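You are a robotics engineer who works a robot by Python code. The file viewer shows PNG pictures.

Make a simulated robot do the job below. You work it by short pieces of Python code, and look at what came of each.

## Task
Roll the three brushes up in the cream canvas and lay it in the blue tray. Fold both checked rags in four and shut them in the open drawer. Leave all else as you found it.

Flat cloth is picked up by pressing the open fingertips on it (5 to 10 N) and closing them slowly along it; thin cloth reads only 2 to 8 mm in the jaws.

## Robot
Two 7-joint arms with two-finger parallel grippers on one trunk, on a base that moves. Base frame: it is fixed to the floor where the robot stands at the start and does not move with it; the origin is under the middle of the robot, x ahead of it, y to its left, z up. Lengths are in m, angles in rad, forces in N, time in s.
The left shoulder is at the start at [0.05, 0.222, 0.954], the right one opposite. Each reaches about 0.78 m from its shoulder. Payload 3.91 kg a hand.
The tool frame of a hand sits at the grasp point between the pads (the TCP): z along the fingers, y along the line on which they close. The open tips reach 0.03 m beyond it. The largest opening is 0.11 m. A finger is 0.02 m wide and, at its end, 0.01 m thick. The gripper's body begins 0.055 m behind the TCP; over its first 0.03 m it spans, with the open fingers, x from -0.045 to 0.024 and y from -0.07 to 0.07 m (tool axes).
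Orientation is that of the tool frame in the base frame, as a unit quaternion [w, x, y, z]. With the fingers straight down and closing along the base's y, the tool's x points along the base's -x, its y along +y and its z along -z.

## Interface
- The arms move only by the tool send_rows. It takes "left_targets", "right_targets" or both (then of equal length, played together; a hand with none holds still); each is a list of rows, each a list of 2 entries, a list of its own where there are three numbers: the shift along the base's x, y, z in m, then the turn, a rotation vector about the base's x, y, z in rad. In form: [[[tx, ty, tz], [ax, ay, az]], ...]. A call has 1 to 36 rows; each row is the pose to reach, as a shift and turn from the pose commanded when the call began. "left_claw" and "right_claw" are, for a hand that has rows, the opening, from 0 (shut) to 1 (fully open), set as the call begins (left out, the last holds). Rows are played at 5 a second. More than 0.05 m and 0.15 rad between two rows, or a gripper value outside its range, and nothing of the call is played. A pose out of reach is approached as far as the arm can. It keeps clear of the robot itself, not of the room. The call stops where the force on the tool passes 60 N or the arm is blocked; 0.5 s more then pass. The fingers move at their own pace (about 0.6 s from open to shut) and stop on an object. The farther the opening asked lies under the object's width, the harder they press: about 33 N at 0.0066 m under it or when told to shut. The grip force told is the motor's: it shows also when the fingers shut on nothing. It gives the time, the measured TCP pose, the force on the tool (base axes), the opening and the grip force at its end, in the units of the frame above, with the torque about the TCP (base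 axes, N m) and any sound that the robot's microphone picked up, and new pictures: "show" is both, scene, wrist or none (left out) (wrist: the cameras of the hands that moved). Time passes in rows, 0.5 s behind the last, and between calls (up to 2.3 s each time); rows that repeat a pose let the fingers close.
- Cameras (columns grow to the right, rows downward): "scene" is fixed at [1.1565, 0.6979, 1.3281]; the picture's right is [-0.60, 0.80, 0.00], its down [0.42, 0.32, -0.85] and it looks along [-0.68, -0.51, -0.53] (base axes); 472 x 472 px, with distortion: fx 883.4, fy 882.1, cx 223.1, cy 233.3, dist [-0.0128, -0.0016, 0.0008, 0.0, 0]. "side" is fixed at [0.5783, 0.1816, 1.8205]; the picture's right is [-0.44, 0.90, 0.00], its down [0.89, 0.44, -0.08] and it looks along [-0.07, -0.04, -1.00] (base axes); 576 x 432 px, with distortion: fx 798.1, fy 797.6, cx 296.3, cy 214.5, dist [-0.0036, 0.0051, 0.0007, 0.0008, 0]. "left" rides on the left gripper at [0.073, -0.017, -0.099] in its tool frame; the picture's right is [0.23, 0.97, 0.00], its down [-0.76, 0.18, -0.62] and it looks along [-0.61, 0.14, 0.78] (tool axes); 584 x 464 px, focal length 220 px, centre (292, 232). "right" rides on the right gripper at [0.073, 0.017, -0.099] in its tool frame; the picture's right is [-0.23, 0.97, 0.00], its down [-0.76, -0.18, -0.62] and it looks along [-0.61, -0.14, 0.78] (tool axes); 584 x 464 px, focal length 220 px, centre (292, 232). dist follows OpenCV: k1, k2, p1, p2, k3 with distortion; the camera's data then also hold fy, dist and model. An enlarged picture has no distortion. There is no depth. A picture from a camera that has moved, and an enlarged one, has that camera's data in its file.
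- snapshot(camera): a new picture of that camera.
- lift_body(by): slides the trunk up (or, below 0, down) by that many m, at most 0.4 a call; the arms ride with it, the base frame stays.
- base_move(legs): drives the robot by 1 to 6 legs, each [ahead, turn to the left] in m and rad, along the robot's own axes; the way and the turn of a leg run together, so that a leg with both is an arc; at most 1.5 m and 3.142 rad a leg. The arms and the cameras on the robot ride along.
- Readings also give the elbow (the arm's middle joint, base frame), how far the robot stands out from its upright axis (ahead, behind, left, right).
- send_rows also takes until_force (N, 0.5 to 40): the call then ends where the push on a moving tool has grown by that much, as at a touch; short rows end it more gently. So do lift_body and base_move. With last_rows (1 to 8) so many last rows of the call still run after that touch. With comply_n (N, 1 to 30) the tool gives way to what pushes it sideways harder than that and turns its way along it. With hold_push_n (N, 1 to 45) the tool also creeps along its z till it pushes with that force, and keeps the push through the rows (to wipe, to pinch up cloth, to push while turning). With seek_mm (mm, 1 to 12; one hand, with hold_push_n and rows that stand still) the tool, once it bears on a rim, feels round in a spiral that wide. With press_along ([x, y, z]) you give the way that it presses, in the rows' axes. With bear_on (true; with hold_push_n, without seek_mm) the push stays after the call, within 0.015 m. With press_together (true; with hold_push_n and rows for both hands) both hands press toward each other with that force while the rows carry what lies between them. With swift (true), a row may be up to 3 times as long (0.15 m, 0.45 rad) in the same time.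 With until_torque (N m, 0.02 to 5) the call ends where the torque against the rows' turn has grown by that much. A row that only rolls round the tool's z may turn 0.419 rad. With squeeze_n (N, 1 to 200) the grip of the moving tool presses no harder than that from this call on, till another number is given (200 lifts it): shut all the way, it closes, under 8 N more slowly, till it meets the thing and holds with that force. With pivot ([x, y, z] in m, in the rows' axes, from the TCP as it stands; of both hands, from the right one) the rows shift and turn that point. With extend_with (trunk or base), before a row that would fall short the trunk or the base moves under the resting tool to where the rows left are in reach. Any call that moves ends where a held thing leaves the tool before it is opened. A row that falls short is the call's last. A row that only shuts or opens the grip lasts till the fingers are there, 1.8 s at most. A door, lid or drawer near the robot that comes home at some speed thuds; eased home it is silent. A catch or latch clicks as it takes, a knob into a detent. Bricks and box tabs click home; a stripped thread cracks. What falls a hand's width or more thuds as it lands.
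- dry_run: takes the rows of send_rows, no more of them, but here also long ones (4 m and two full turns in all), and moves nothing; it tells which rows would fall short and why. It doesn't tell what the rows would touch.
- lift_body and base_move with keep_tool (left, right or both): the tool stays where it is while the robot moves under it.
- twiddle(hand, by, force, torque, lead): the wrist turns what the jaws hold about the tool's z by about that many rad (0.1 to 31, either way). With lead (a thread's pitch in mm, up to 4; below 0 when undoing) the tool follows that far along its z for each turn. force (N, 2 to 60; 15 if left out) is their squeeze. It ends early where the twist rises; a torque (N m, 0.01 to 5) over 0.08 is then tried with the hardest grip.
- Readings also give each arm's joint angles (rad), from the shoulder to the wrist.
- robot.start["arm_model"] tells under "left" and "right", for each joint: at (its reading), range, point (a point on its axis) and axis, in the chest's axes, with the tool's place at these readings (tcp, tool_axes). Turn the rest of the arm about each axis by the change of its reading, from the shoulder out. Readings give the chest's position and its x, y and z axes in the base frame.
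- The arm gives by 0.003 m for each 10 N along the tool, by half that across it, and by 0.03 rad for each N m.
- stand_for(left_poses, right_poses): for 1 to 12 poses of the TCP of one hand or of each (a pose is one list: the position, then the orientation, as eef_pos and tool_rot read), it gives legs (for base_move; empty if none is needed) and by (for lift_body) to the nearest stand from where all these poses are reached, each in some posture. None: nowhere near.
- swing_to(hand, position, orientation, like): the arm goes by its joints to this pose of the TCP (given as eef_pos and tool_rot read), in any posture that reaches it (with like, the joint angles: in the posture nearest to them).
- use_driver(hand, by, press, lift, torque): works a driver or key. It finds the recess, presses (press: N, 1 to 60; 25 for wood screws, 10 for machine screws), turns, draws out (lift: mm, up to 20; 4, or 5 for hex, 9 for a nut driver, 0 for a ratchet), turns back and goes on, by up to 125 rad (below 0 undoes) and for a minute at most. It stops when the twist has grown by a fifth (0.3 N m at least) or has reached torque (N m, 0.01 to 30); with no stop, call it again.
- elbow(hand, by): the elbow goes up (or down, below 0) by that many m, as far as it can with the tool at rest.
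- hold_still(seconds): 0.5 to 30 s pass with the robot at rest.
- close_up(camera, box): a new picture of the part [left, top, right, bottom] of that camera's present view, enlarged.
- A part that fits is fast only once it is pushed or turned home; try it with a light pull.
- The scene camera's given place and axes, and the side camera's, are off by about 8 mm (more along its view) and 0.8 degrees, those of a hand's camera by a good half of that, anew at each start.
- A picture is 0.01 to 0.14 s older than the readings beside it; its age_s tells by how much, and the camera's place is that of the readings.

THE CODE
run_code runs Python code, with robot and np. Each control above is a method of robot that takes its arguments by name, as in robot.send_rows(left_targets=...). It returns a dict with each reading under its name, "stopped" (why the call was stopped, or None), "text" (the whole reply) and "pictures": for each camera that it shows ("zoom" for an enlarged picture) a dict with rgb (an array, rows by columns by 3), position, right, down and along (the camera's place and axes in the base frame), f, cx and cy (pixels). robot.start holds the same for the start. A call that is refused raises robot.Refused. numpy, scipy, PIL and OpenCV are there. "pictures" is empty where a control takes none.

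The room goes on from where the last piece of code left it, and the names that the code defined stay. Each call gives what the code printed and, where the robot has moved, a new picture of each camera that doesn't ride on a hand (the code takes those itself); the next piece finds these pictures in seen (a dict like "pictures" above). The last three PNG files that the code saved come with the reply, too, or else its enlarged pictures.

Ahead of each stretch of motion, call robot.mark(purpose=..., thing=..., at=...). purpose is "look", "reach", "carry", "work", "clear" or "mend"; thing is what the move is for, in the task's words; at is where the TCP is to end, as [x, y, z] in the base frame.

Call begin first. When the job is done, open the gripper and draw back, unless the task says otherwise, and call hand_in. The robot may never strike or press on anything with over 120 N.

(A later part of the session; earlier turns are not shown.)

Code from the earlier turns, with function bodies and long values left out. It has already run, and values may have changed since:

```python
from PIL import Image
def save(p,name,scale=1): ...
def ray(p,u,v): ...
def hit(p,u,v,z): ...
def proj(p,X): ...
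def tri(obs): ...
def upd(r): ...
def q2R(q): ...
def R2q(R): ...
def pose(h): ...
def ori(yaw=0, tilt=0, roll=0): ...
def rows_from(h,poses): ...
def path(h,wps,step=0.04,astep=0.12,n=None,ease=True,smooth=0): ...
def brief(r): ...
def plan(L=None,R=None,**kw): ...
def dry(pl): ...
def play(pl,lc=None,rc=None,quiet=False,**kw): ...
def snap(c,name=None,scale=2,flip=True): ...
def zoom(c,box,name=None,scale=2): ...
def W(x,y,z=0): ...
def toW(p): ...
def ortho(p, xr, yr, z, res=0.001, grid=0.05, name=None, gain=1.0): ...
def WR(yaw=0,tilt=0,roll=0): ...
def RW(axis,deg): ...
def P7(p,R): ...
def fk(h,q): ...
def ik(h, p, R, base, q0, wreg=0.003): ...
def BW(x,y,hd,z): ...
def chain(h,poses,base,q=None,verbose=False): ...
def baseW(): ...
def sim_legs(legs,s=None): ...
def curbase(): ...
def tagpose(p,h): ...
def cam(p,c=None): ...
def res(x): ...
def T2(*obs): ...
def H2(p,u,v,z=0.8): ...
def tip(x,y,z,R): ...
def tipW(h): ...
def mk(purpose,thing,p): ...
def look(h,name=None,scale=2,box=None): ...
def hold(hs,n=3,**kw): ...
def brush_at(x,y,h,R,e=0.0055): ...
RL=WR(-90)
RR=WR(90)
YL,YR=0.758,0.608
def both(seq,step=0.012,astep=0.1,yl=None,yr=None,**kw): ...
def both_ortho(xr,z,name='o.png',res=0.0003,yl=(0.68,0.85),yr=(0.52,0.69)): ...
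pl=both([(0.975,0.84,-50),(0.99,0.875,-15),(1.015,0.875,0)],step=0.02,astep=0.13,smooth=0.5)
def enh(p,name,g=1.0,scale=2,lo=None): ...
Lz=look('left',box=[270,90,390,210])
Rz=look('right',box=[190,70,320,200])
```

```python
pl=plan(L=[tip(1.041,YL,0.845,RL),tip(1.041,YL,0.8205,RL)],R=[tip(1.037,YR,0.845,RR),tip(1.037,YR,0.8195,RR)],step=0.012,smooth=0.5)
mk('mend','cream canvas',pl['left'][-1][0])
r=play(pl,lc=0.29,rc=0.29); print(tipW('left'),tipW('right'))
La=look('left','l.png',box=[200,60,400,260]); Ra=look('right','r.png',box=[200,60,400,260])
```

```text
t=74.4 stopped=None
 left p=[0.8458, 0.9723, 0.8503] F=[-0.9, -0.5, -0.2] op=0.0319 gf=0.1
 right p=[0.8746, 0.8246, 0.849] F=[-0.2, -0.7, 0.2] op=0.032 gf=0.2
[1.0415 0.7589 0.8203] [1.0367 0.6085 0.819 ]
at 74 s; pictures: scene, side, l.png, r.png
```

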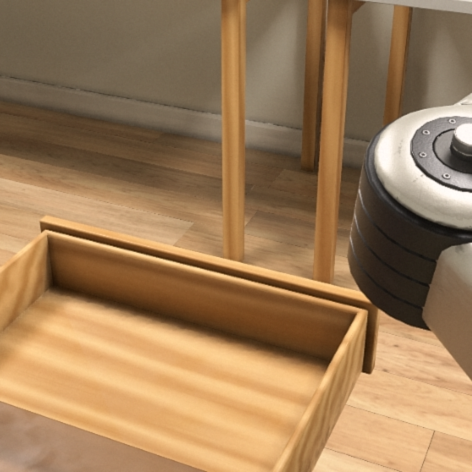

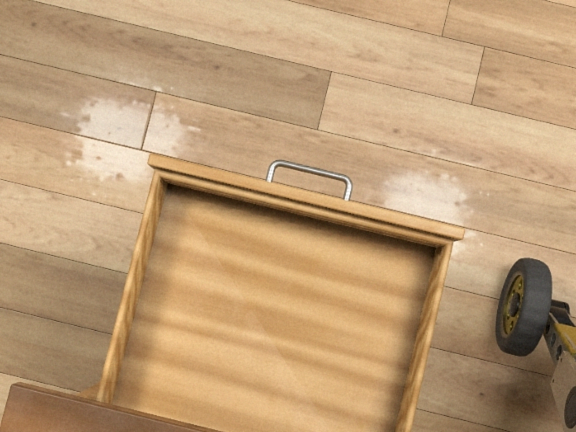

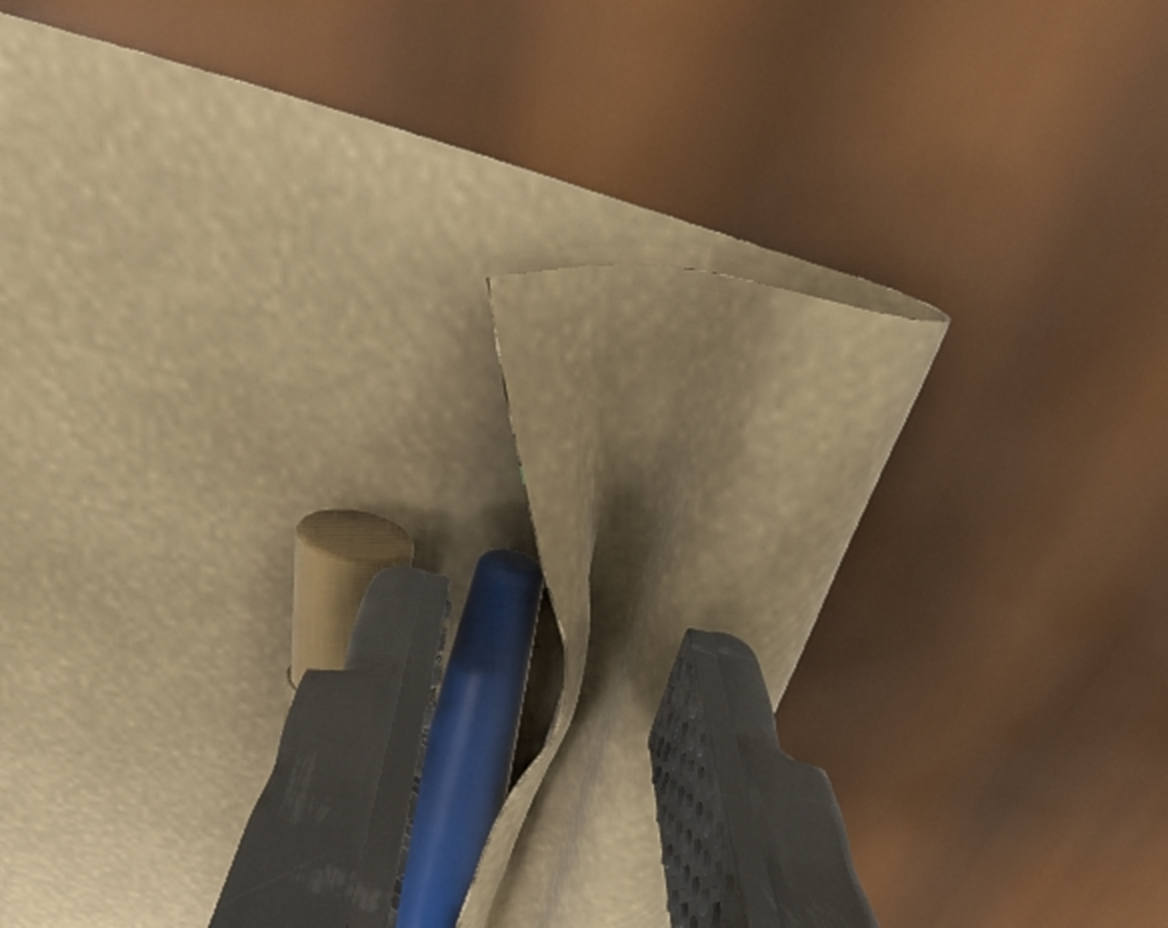

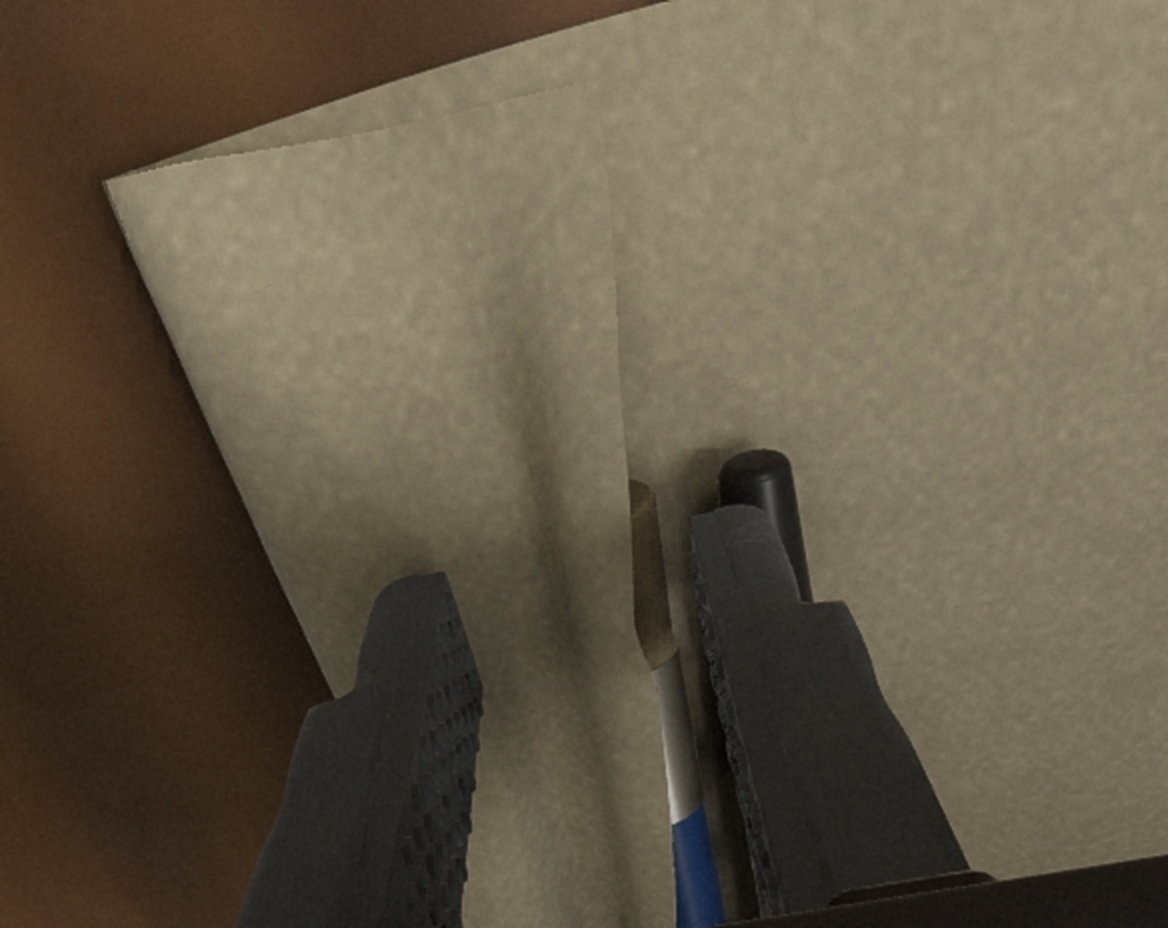

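```python
print('R kink',T2((Rz,785,700),(Ra,636,632)))
print('R corner',T2((Rz,716,75),(Ra,604,82)))
print('R fold',T2((Rz,172,188),(Ra,104,181)))
print('R black end',T2((Rz,920,515),(Ra,755,463)))
print('L corner',T2((Lz,483,160),(La,488,278)))
print('L fold',T2((Lz,1047,212),(La,949,319)))
print('L lip',T2((Lz,545,730),(La,562,725)))
print('L blue end',T2((Lz,475,532),(La,510,565)))
print('L black end',T2((Lz,283,497),(La,355,535)))
```

```text
R kink (array([1.0292, 0.6096, 0.825 ]), array([-1.3,  1.4,  1.2, -1.2]))
R corner (array([1.0211, 0.55  , 0.8054]), array([ 0.1,  0.9, -0.1, -0.8]))
R fold (array([1.0793, 0.5455, 0.8107]), array([-0.4, -0.2,  0.3,  0.2]))
R black end (array([1.0094, 0.5976, 0.8073]), array([ 0.1, -0.1, -0.1,  0.1]))
L corner (array([1.0226, 0.8044, 0.8076]), array([ 0.1,  0.3, -0. , -0.3]))
L fold (array([1.0791, 0.8132, 0.8104]), array([-0. , -0.2,  0.1,  0.1]))
L lip (array([1.0437, 0.7542, 0.8266]), array([ 1. ,  0.9, -0.8, -0.8]))
L blue end (array([1.0328, 0.7679, 0.8085]), array([ 0.6,  0.8, -0.4, -0.7]))
L black end (array([1.0103, 0.7668, 0.8077]), array([-0.1, -0.4,  0.2,  0.2]))
at 74 s; pictures: none, as the robot has not moved
```

```python
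pl={'left':[tip(1.0425,YL,0.8185,RL)]*5,'right':[tip(1.037,YR,0.8182,RR)]*5}
r=play(pl,lc=0,rc=0,squeeze_n=25)
La=look('left','l.png',box=[200,60,400,260]); Ra=look('right','r.png',box=[200,60,400,260])
```

```text
t=75.5 stopped=None
 left p=[0.8467, 0.971, 0.8483] F=[-1.9, -0.7, -0.5] op=0.0 gf=10.7
 right p=[0.8757, 0.8242, 0.8482] F=[0.3, -0.2, 1.3] op=0.0 gf=20.1
at 76 s; pictures: scene, side, l.png, r.png
```

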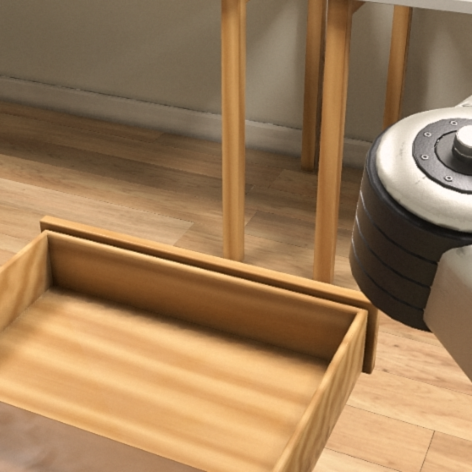

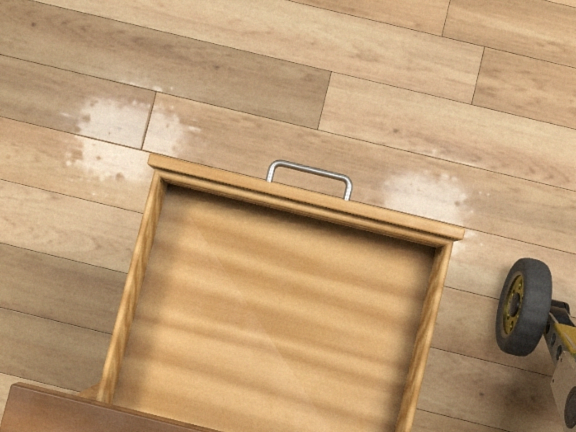

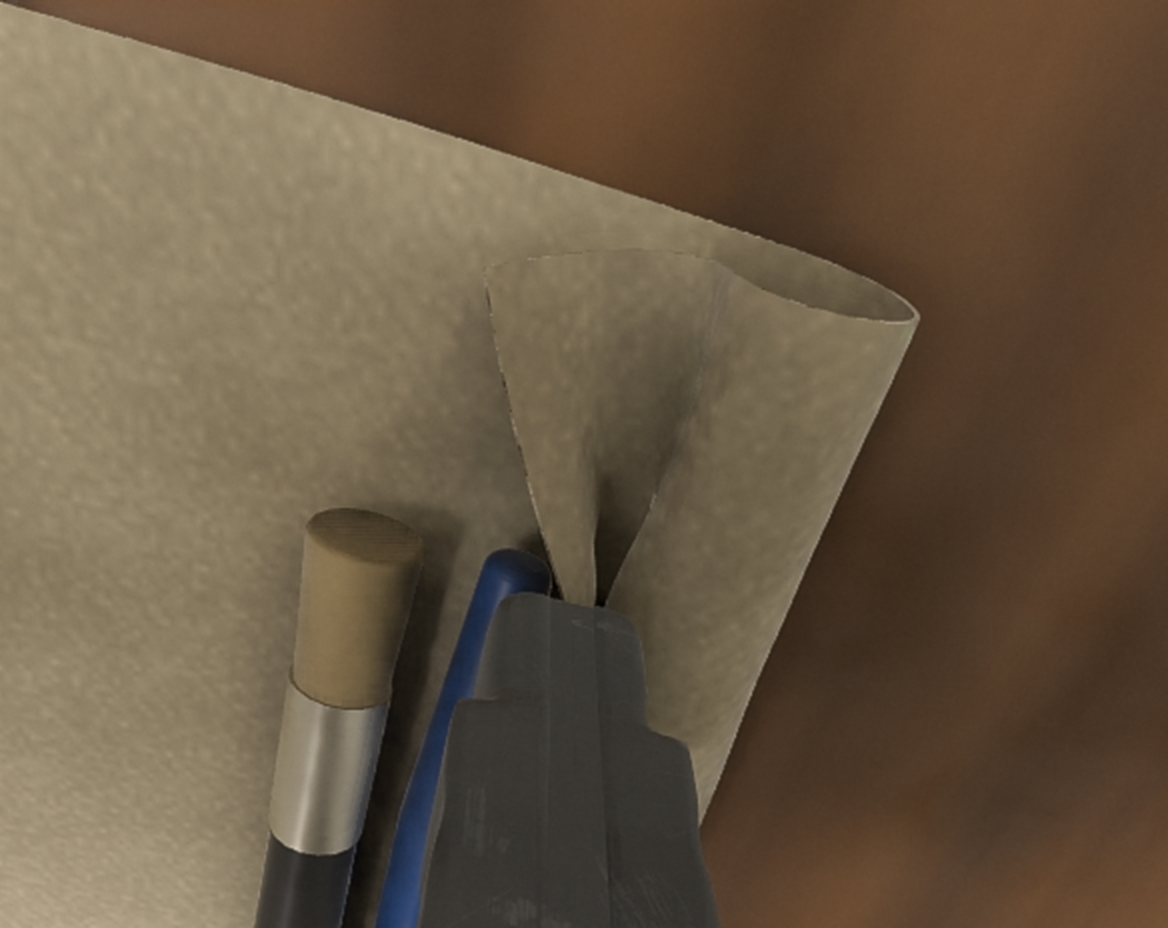

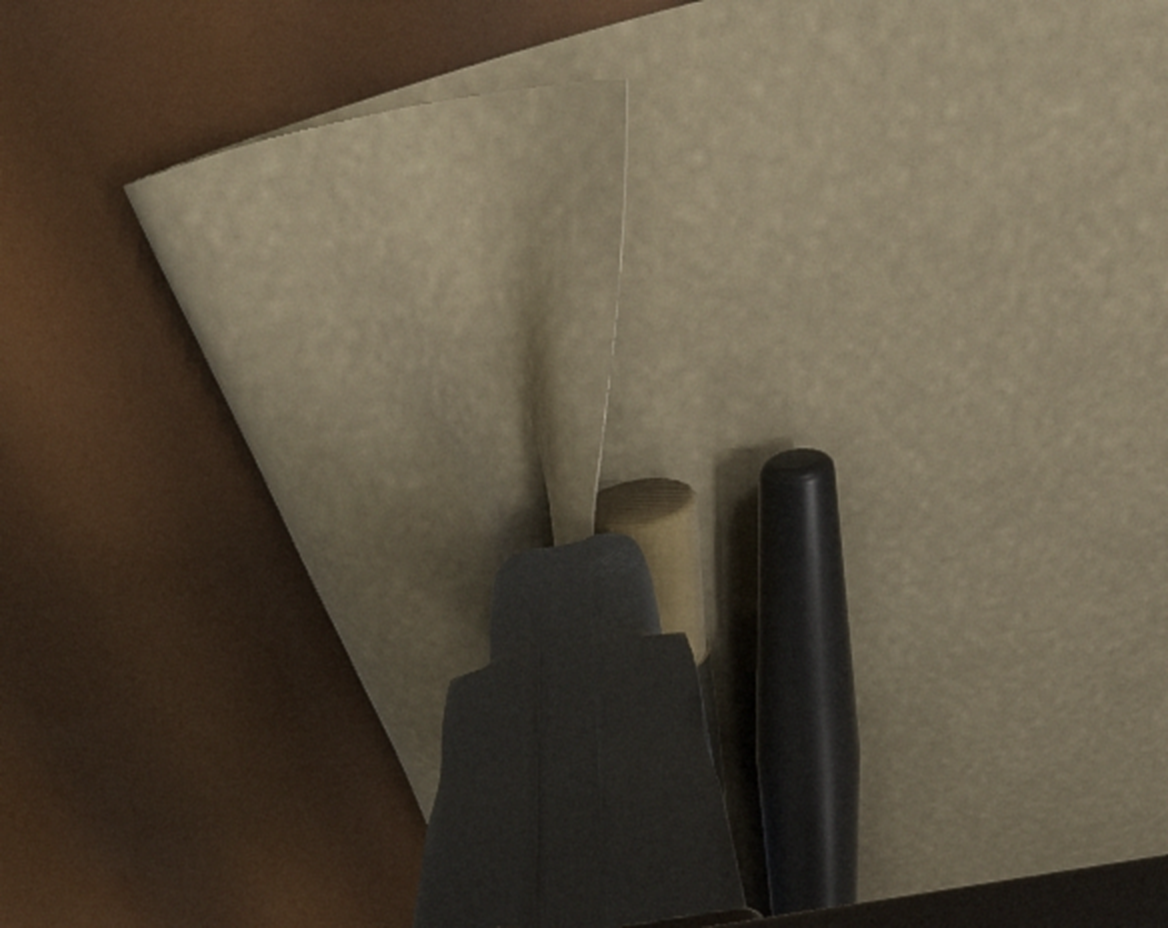

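```python
pl=plan(L=[tip(1.03,YL,0.835,RW('y',-8)*RL),tip(0.998,YL,0.834,RW('y',-30)*RL)],R=[tip(1.027,YR,0.835,RW('y',-8)*RR),tip(0.998,YR,0.834,RW('y',-30)*RR)],step=0.008,astep=0.1,smooth=0.5)
r=play(pl,lc=0,rc=0,squeeze_n=200)
La=look('left','l.png',box=[180,40,420,280]); Ra=look('right','r.png',box=[180,40,420,280])
```

```text
t=78.0 stopped=None
 left p=[0.7894, 0.9582, 0.8605] F=[-1.0, -0.9, -1.6] op=0.0 gf=10.5
 right p=[0.8222, 0.8118, 0.8599] F=[0.6, -1.1, 0.8] op=0.0 gf=19.8
at 78 s; pictures: scene, side, l.png, r.png
```

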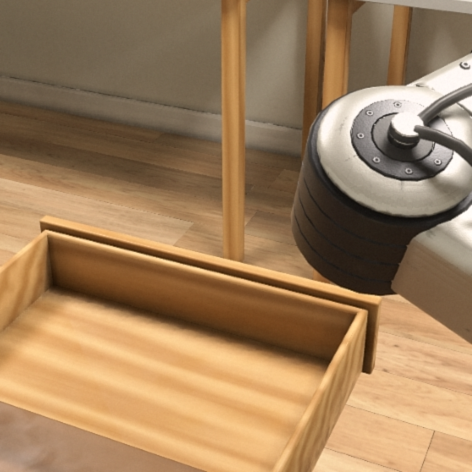

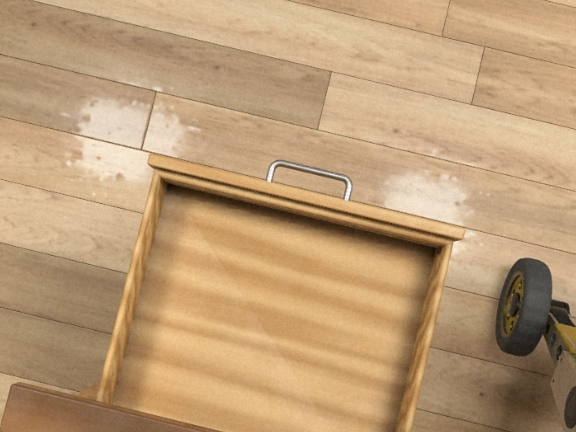

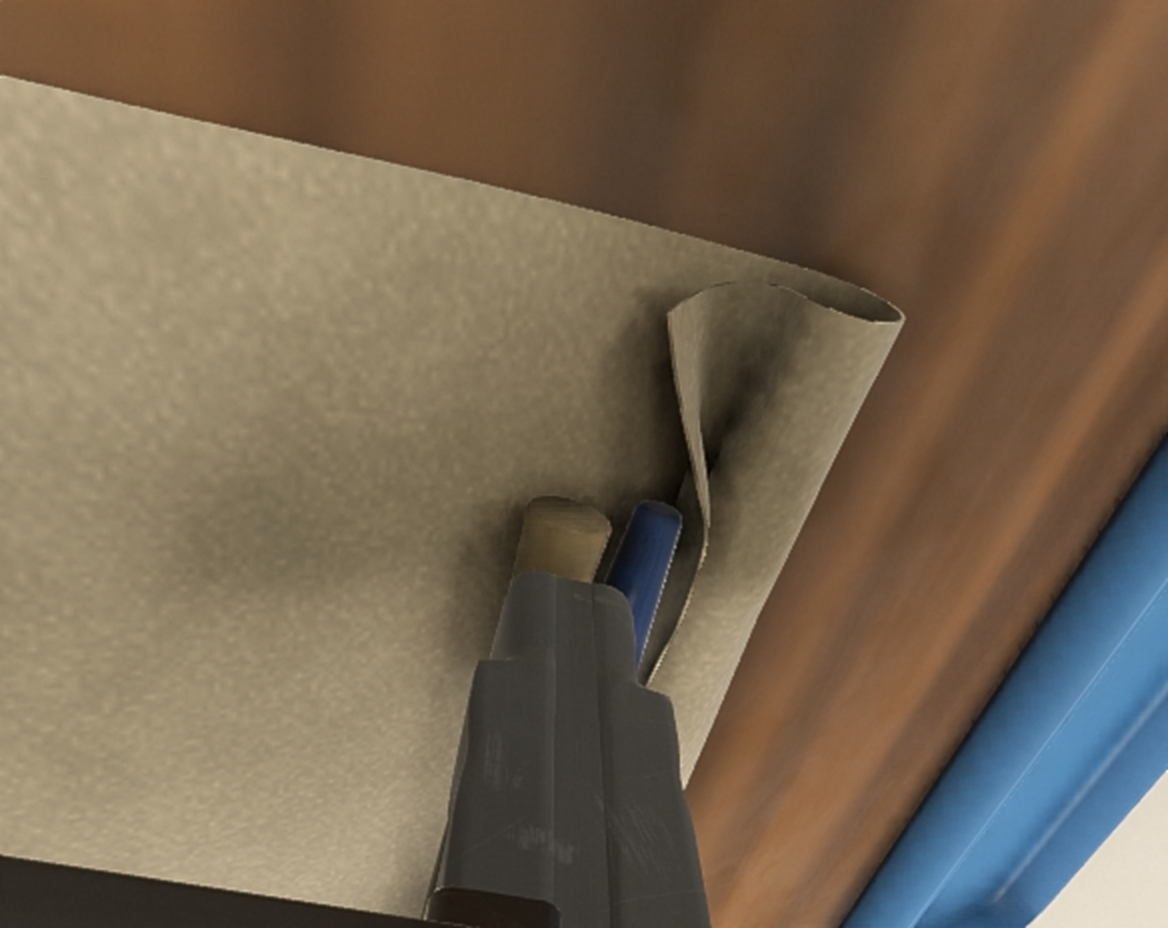

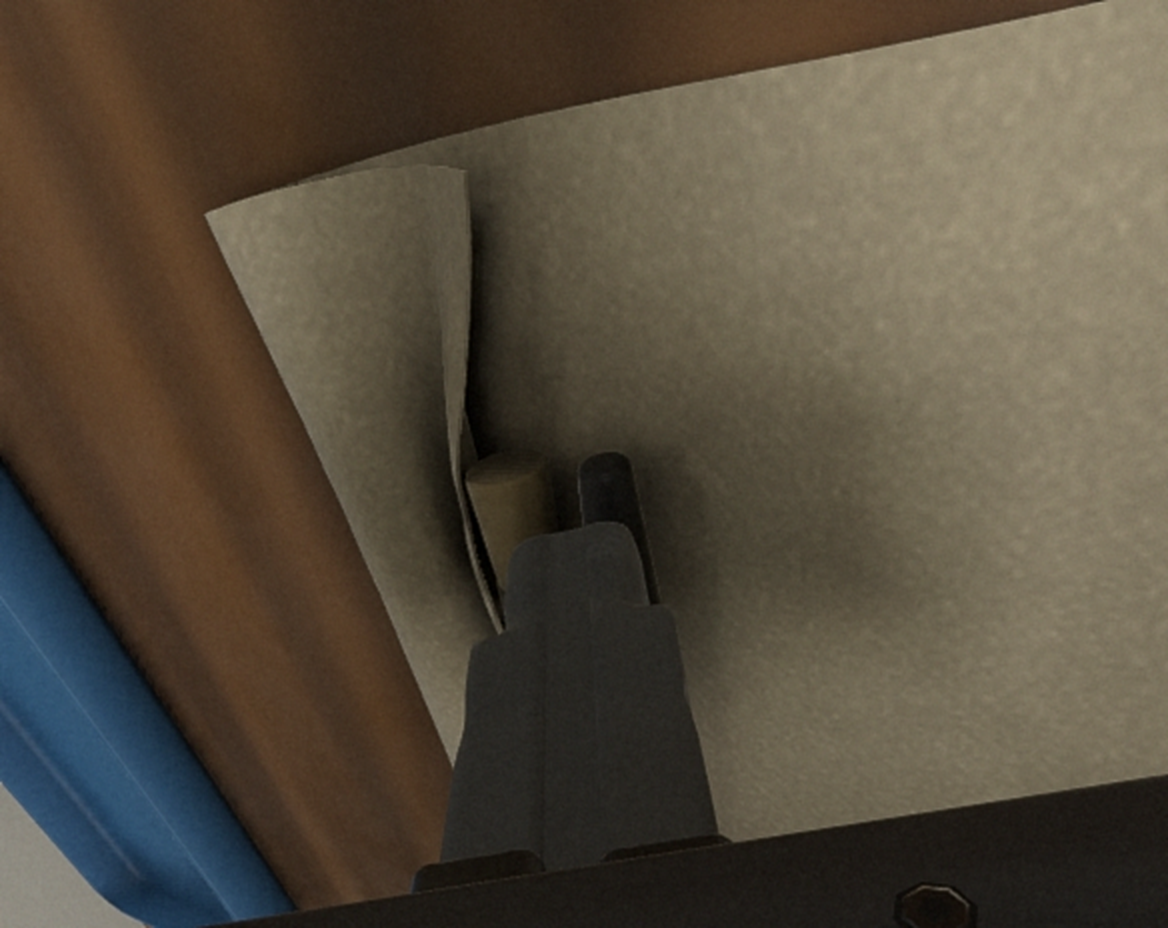

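```python
pl=both([(1.02,0.85,-12),(1.065,0.848,0),(1.073,0.83,0),(1.073,0.8195,0)],step=0.02,smooth=0.4)
mk('mend','cream canvas',tip(1.0,YL,0.82,RL)[0])
r=play(pl,quiet=True)
pl=both([(1.035,0.8195,0)],step=0.006)
r=play(pl); print(tipW('left'),tipW('right'))
La=look('left','l.png',box=[180,40,420,280]); Ra=look('right','r.png',box=[180,40,420,280])
_=both_ortho((0.92,1.12),0.812)
```

```text
t=82.3 stopped=None
 left p=[0.84, 0.9702, 0.8499] F=[-0.4, -0.7, 0.8] op=0.0 gf=10.7
 right p=[0.8728, 0.8233, 0.8496] F=[0.9, 2.4, -0.3] op=0.0 gf=19.9
[1.0354 0.7581 0.8199] [1.0346 0.6077 0.8196]
at 82 s; pictures: scene, side, l.png, r.png, o.png
```

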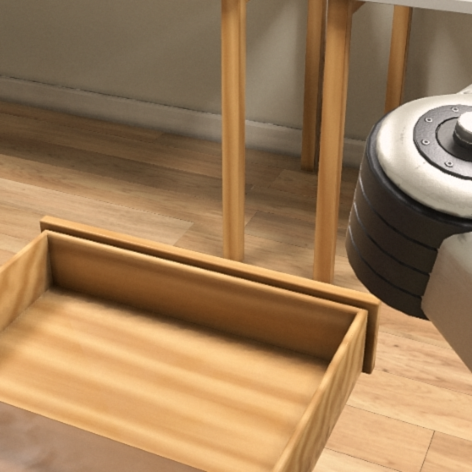

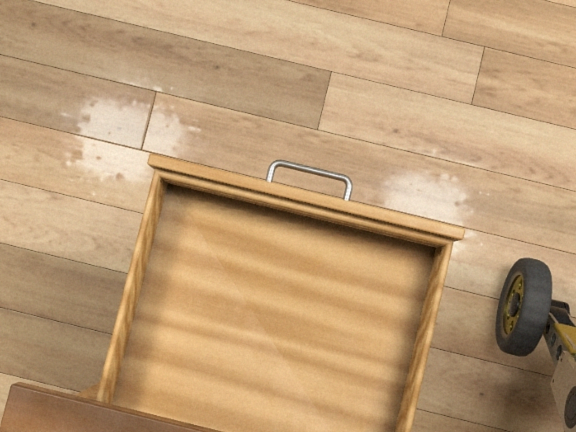

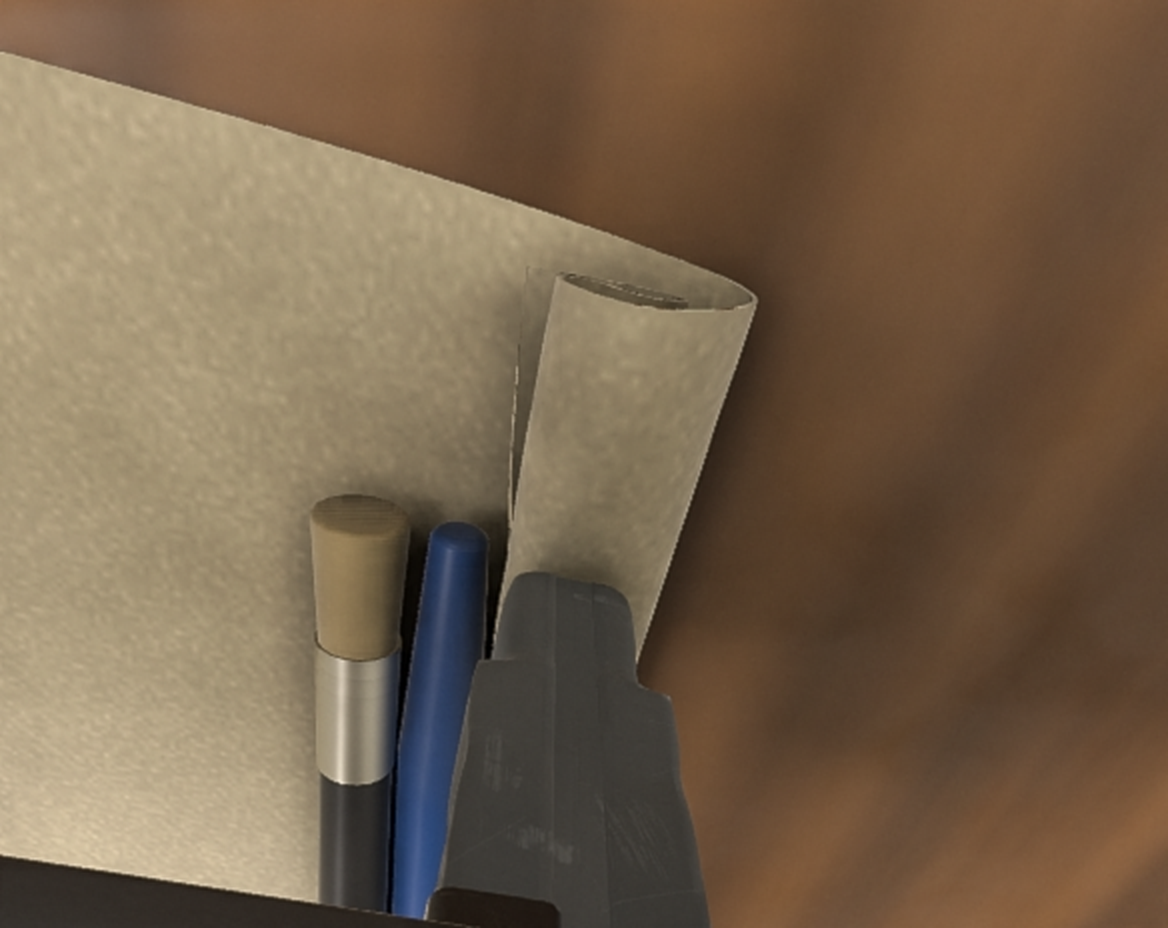

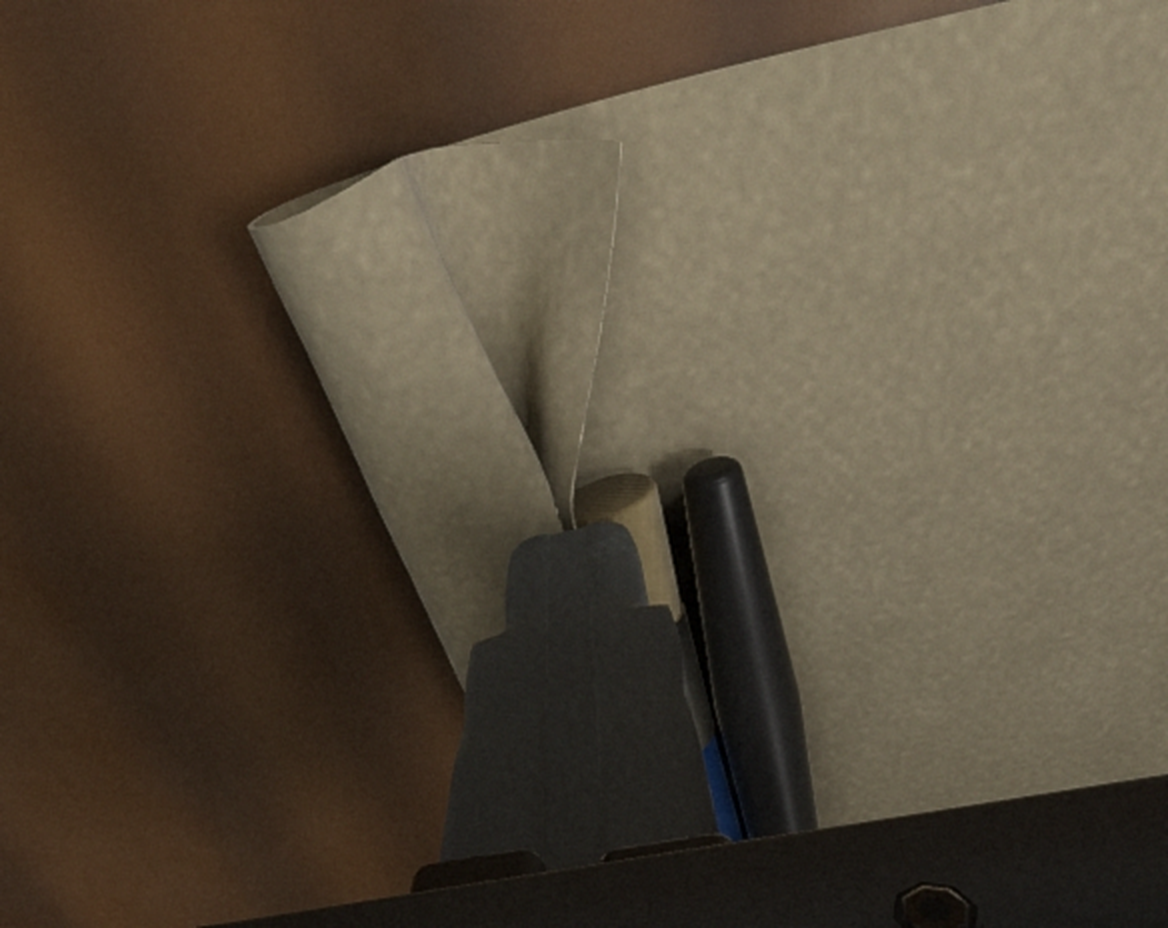

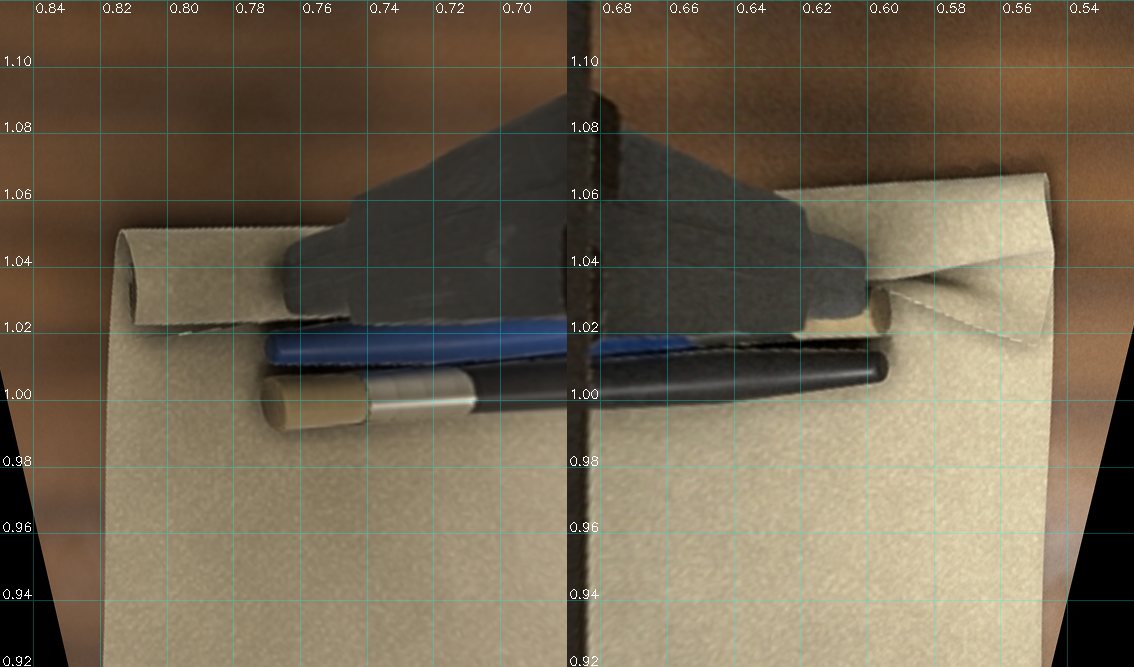

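```python
pl=plan(L=[tip(1.055,YL,0.8193,RL)],R=[tip(1.04,YR,0.8183,RR),tip(1.061,YR,0.8183,RR)],step=0.006)
mk('mend','cream canvas',pl['right'][-1][0])
r=play(pl); print(tipW('left'),tipW('right'))
La=look('left','l.png',box=[180,40,420,280]); Ra=look('right','r.png',box=[180,40,420,280])
_=both_ortho((0.92,1.12),0.81)
```

```text
t=83.8 stopped=None
 left p=[0.8586, 0.9746, 0.8494] F=[-1.2, -2.5, 0.0] op=0.0 gf=10.9
 right p=[0.8984, 0.8302, 0.8486] F=[0.5, -0.1, 1.3] op=0.0 gf=19.9
[1.0545 0.7582 0.8194] [1.061  0.6087 0.8186]
at 84 s; pictures: scene, side, l.png, r.png, o.png
```

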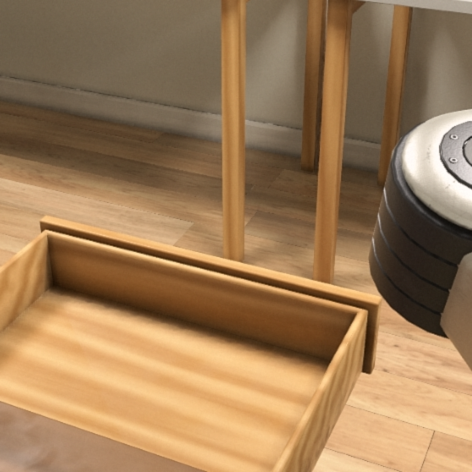

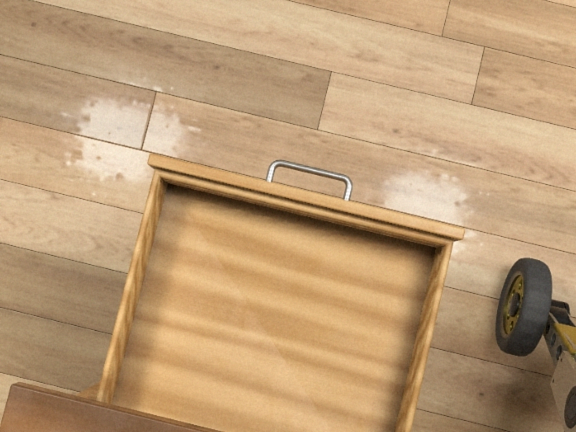

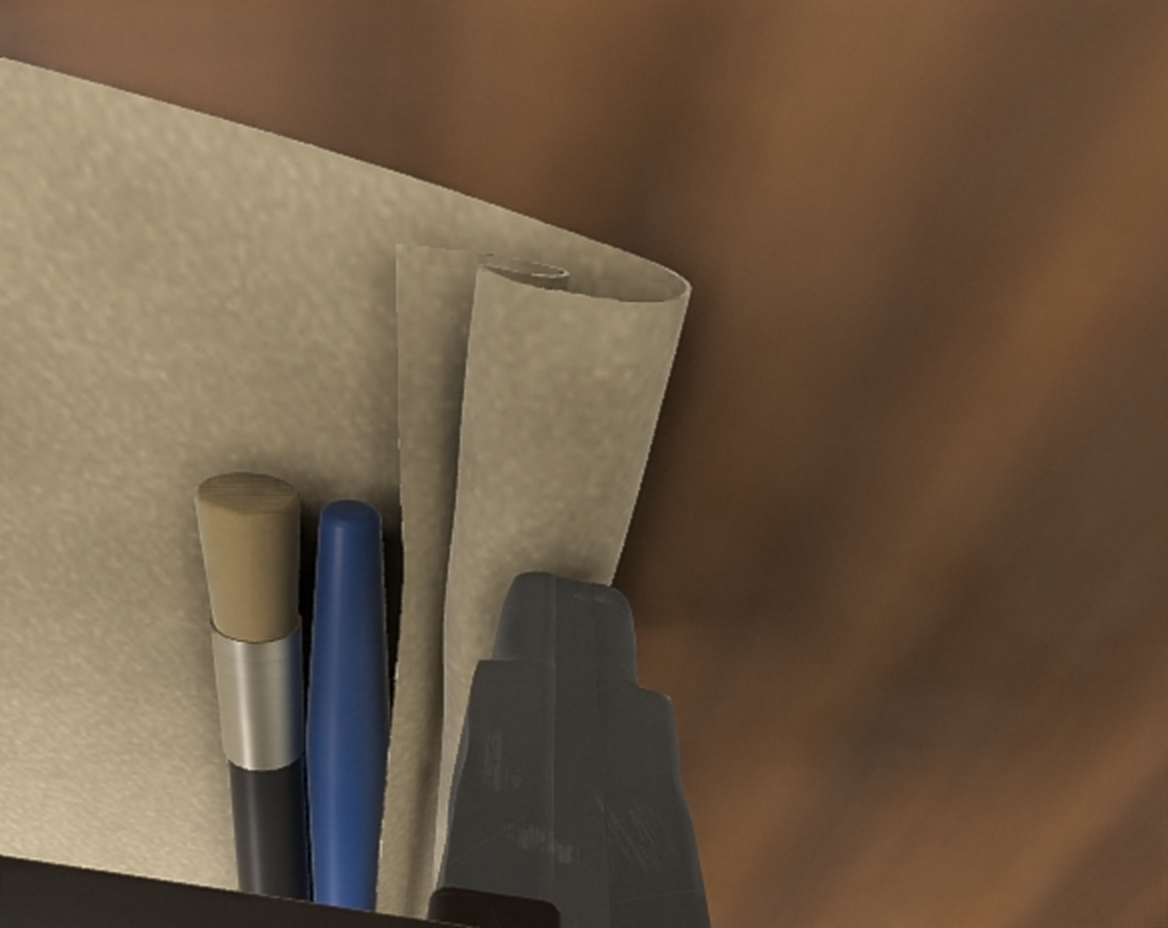

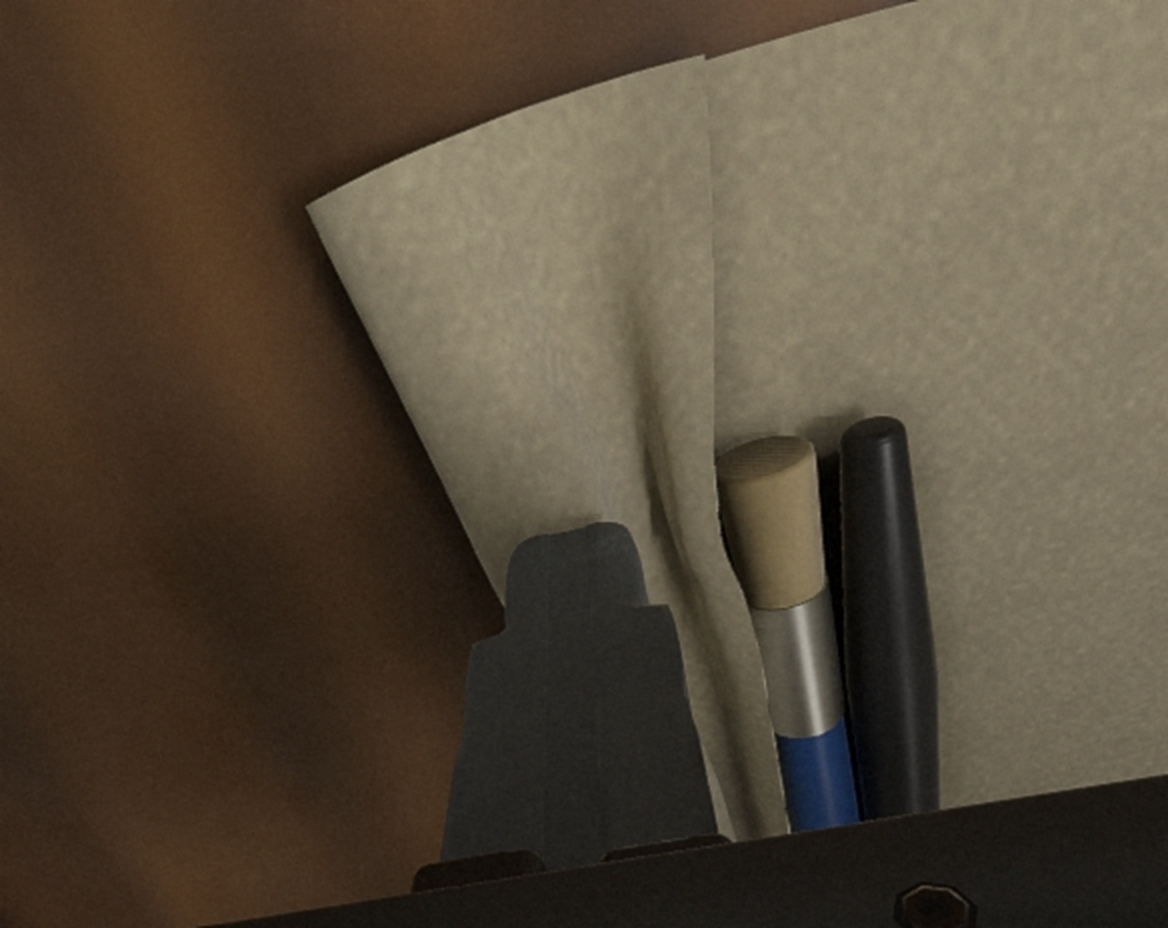

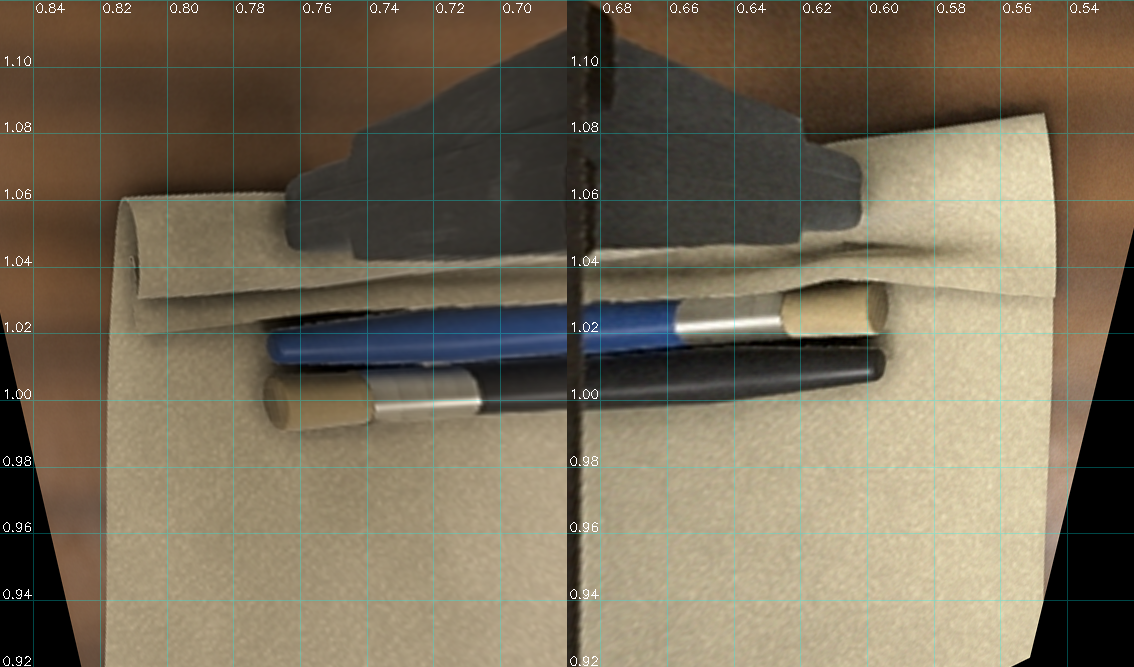

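```python
YR=0.615
mk('mend','cream canvas',tip(1.066,YR,0.804,RR)[0])
r=play(plan(R=[tip(1.062,0.61,0.83,RR)],n=2),quiet=True)
r=play(plan(R=[tip(1.066,YR,0.832,RR),tip(1.066,YR,0.824,RR)],n=3),rc=0.37,quiet=True)
Ra=look('right','r0.png',box=[180,40,420,280])
r=play(plan(R=[tip(1.066,YR,0.8035,RR)],step=0.005,ease=False),until_force=6); print(tipW('right'))
Ra=look('right','r.png',box=[180,40,420,280])
_=both_ortho((0.92,1.12),0.81)
```

```text
t=87.0 stopped=None
 left p=[0.8588, 0.9747, 0.8494] F=[-1.2, -2.3, 0.0] op=0.0 gf=10.5
 right p=[0.902, 0.8378, 0.8336] F=[1.5, -0.2, 0.2] op=0.04 gf=0.0
[1.0662 0.6153 0.8036]
at 87 s; pictures: scene, side, r0.png, r.png, o.png
```

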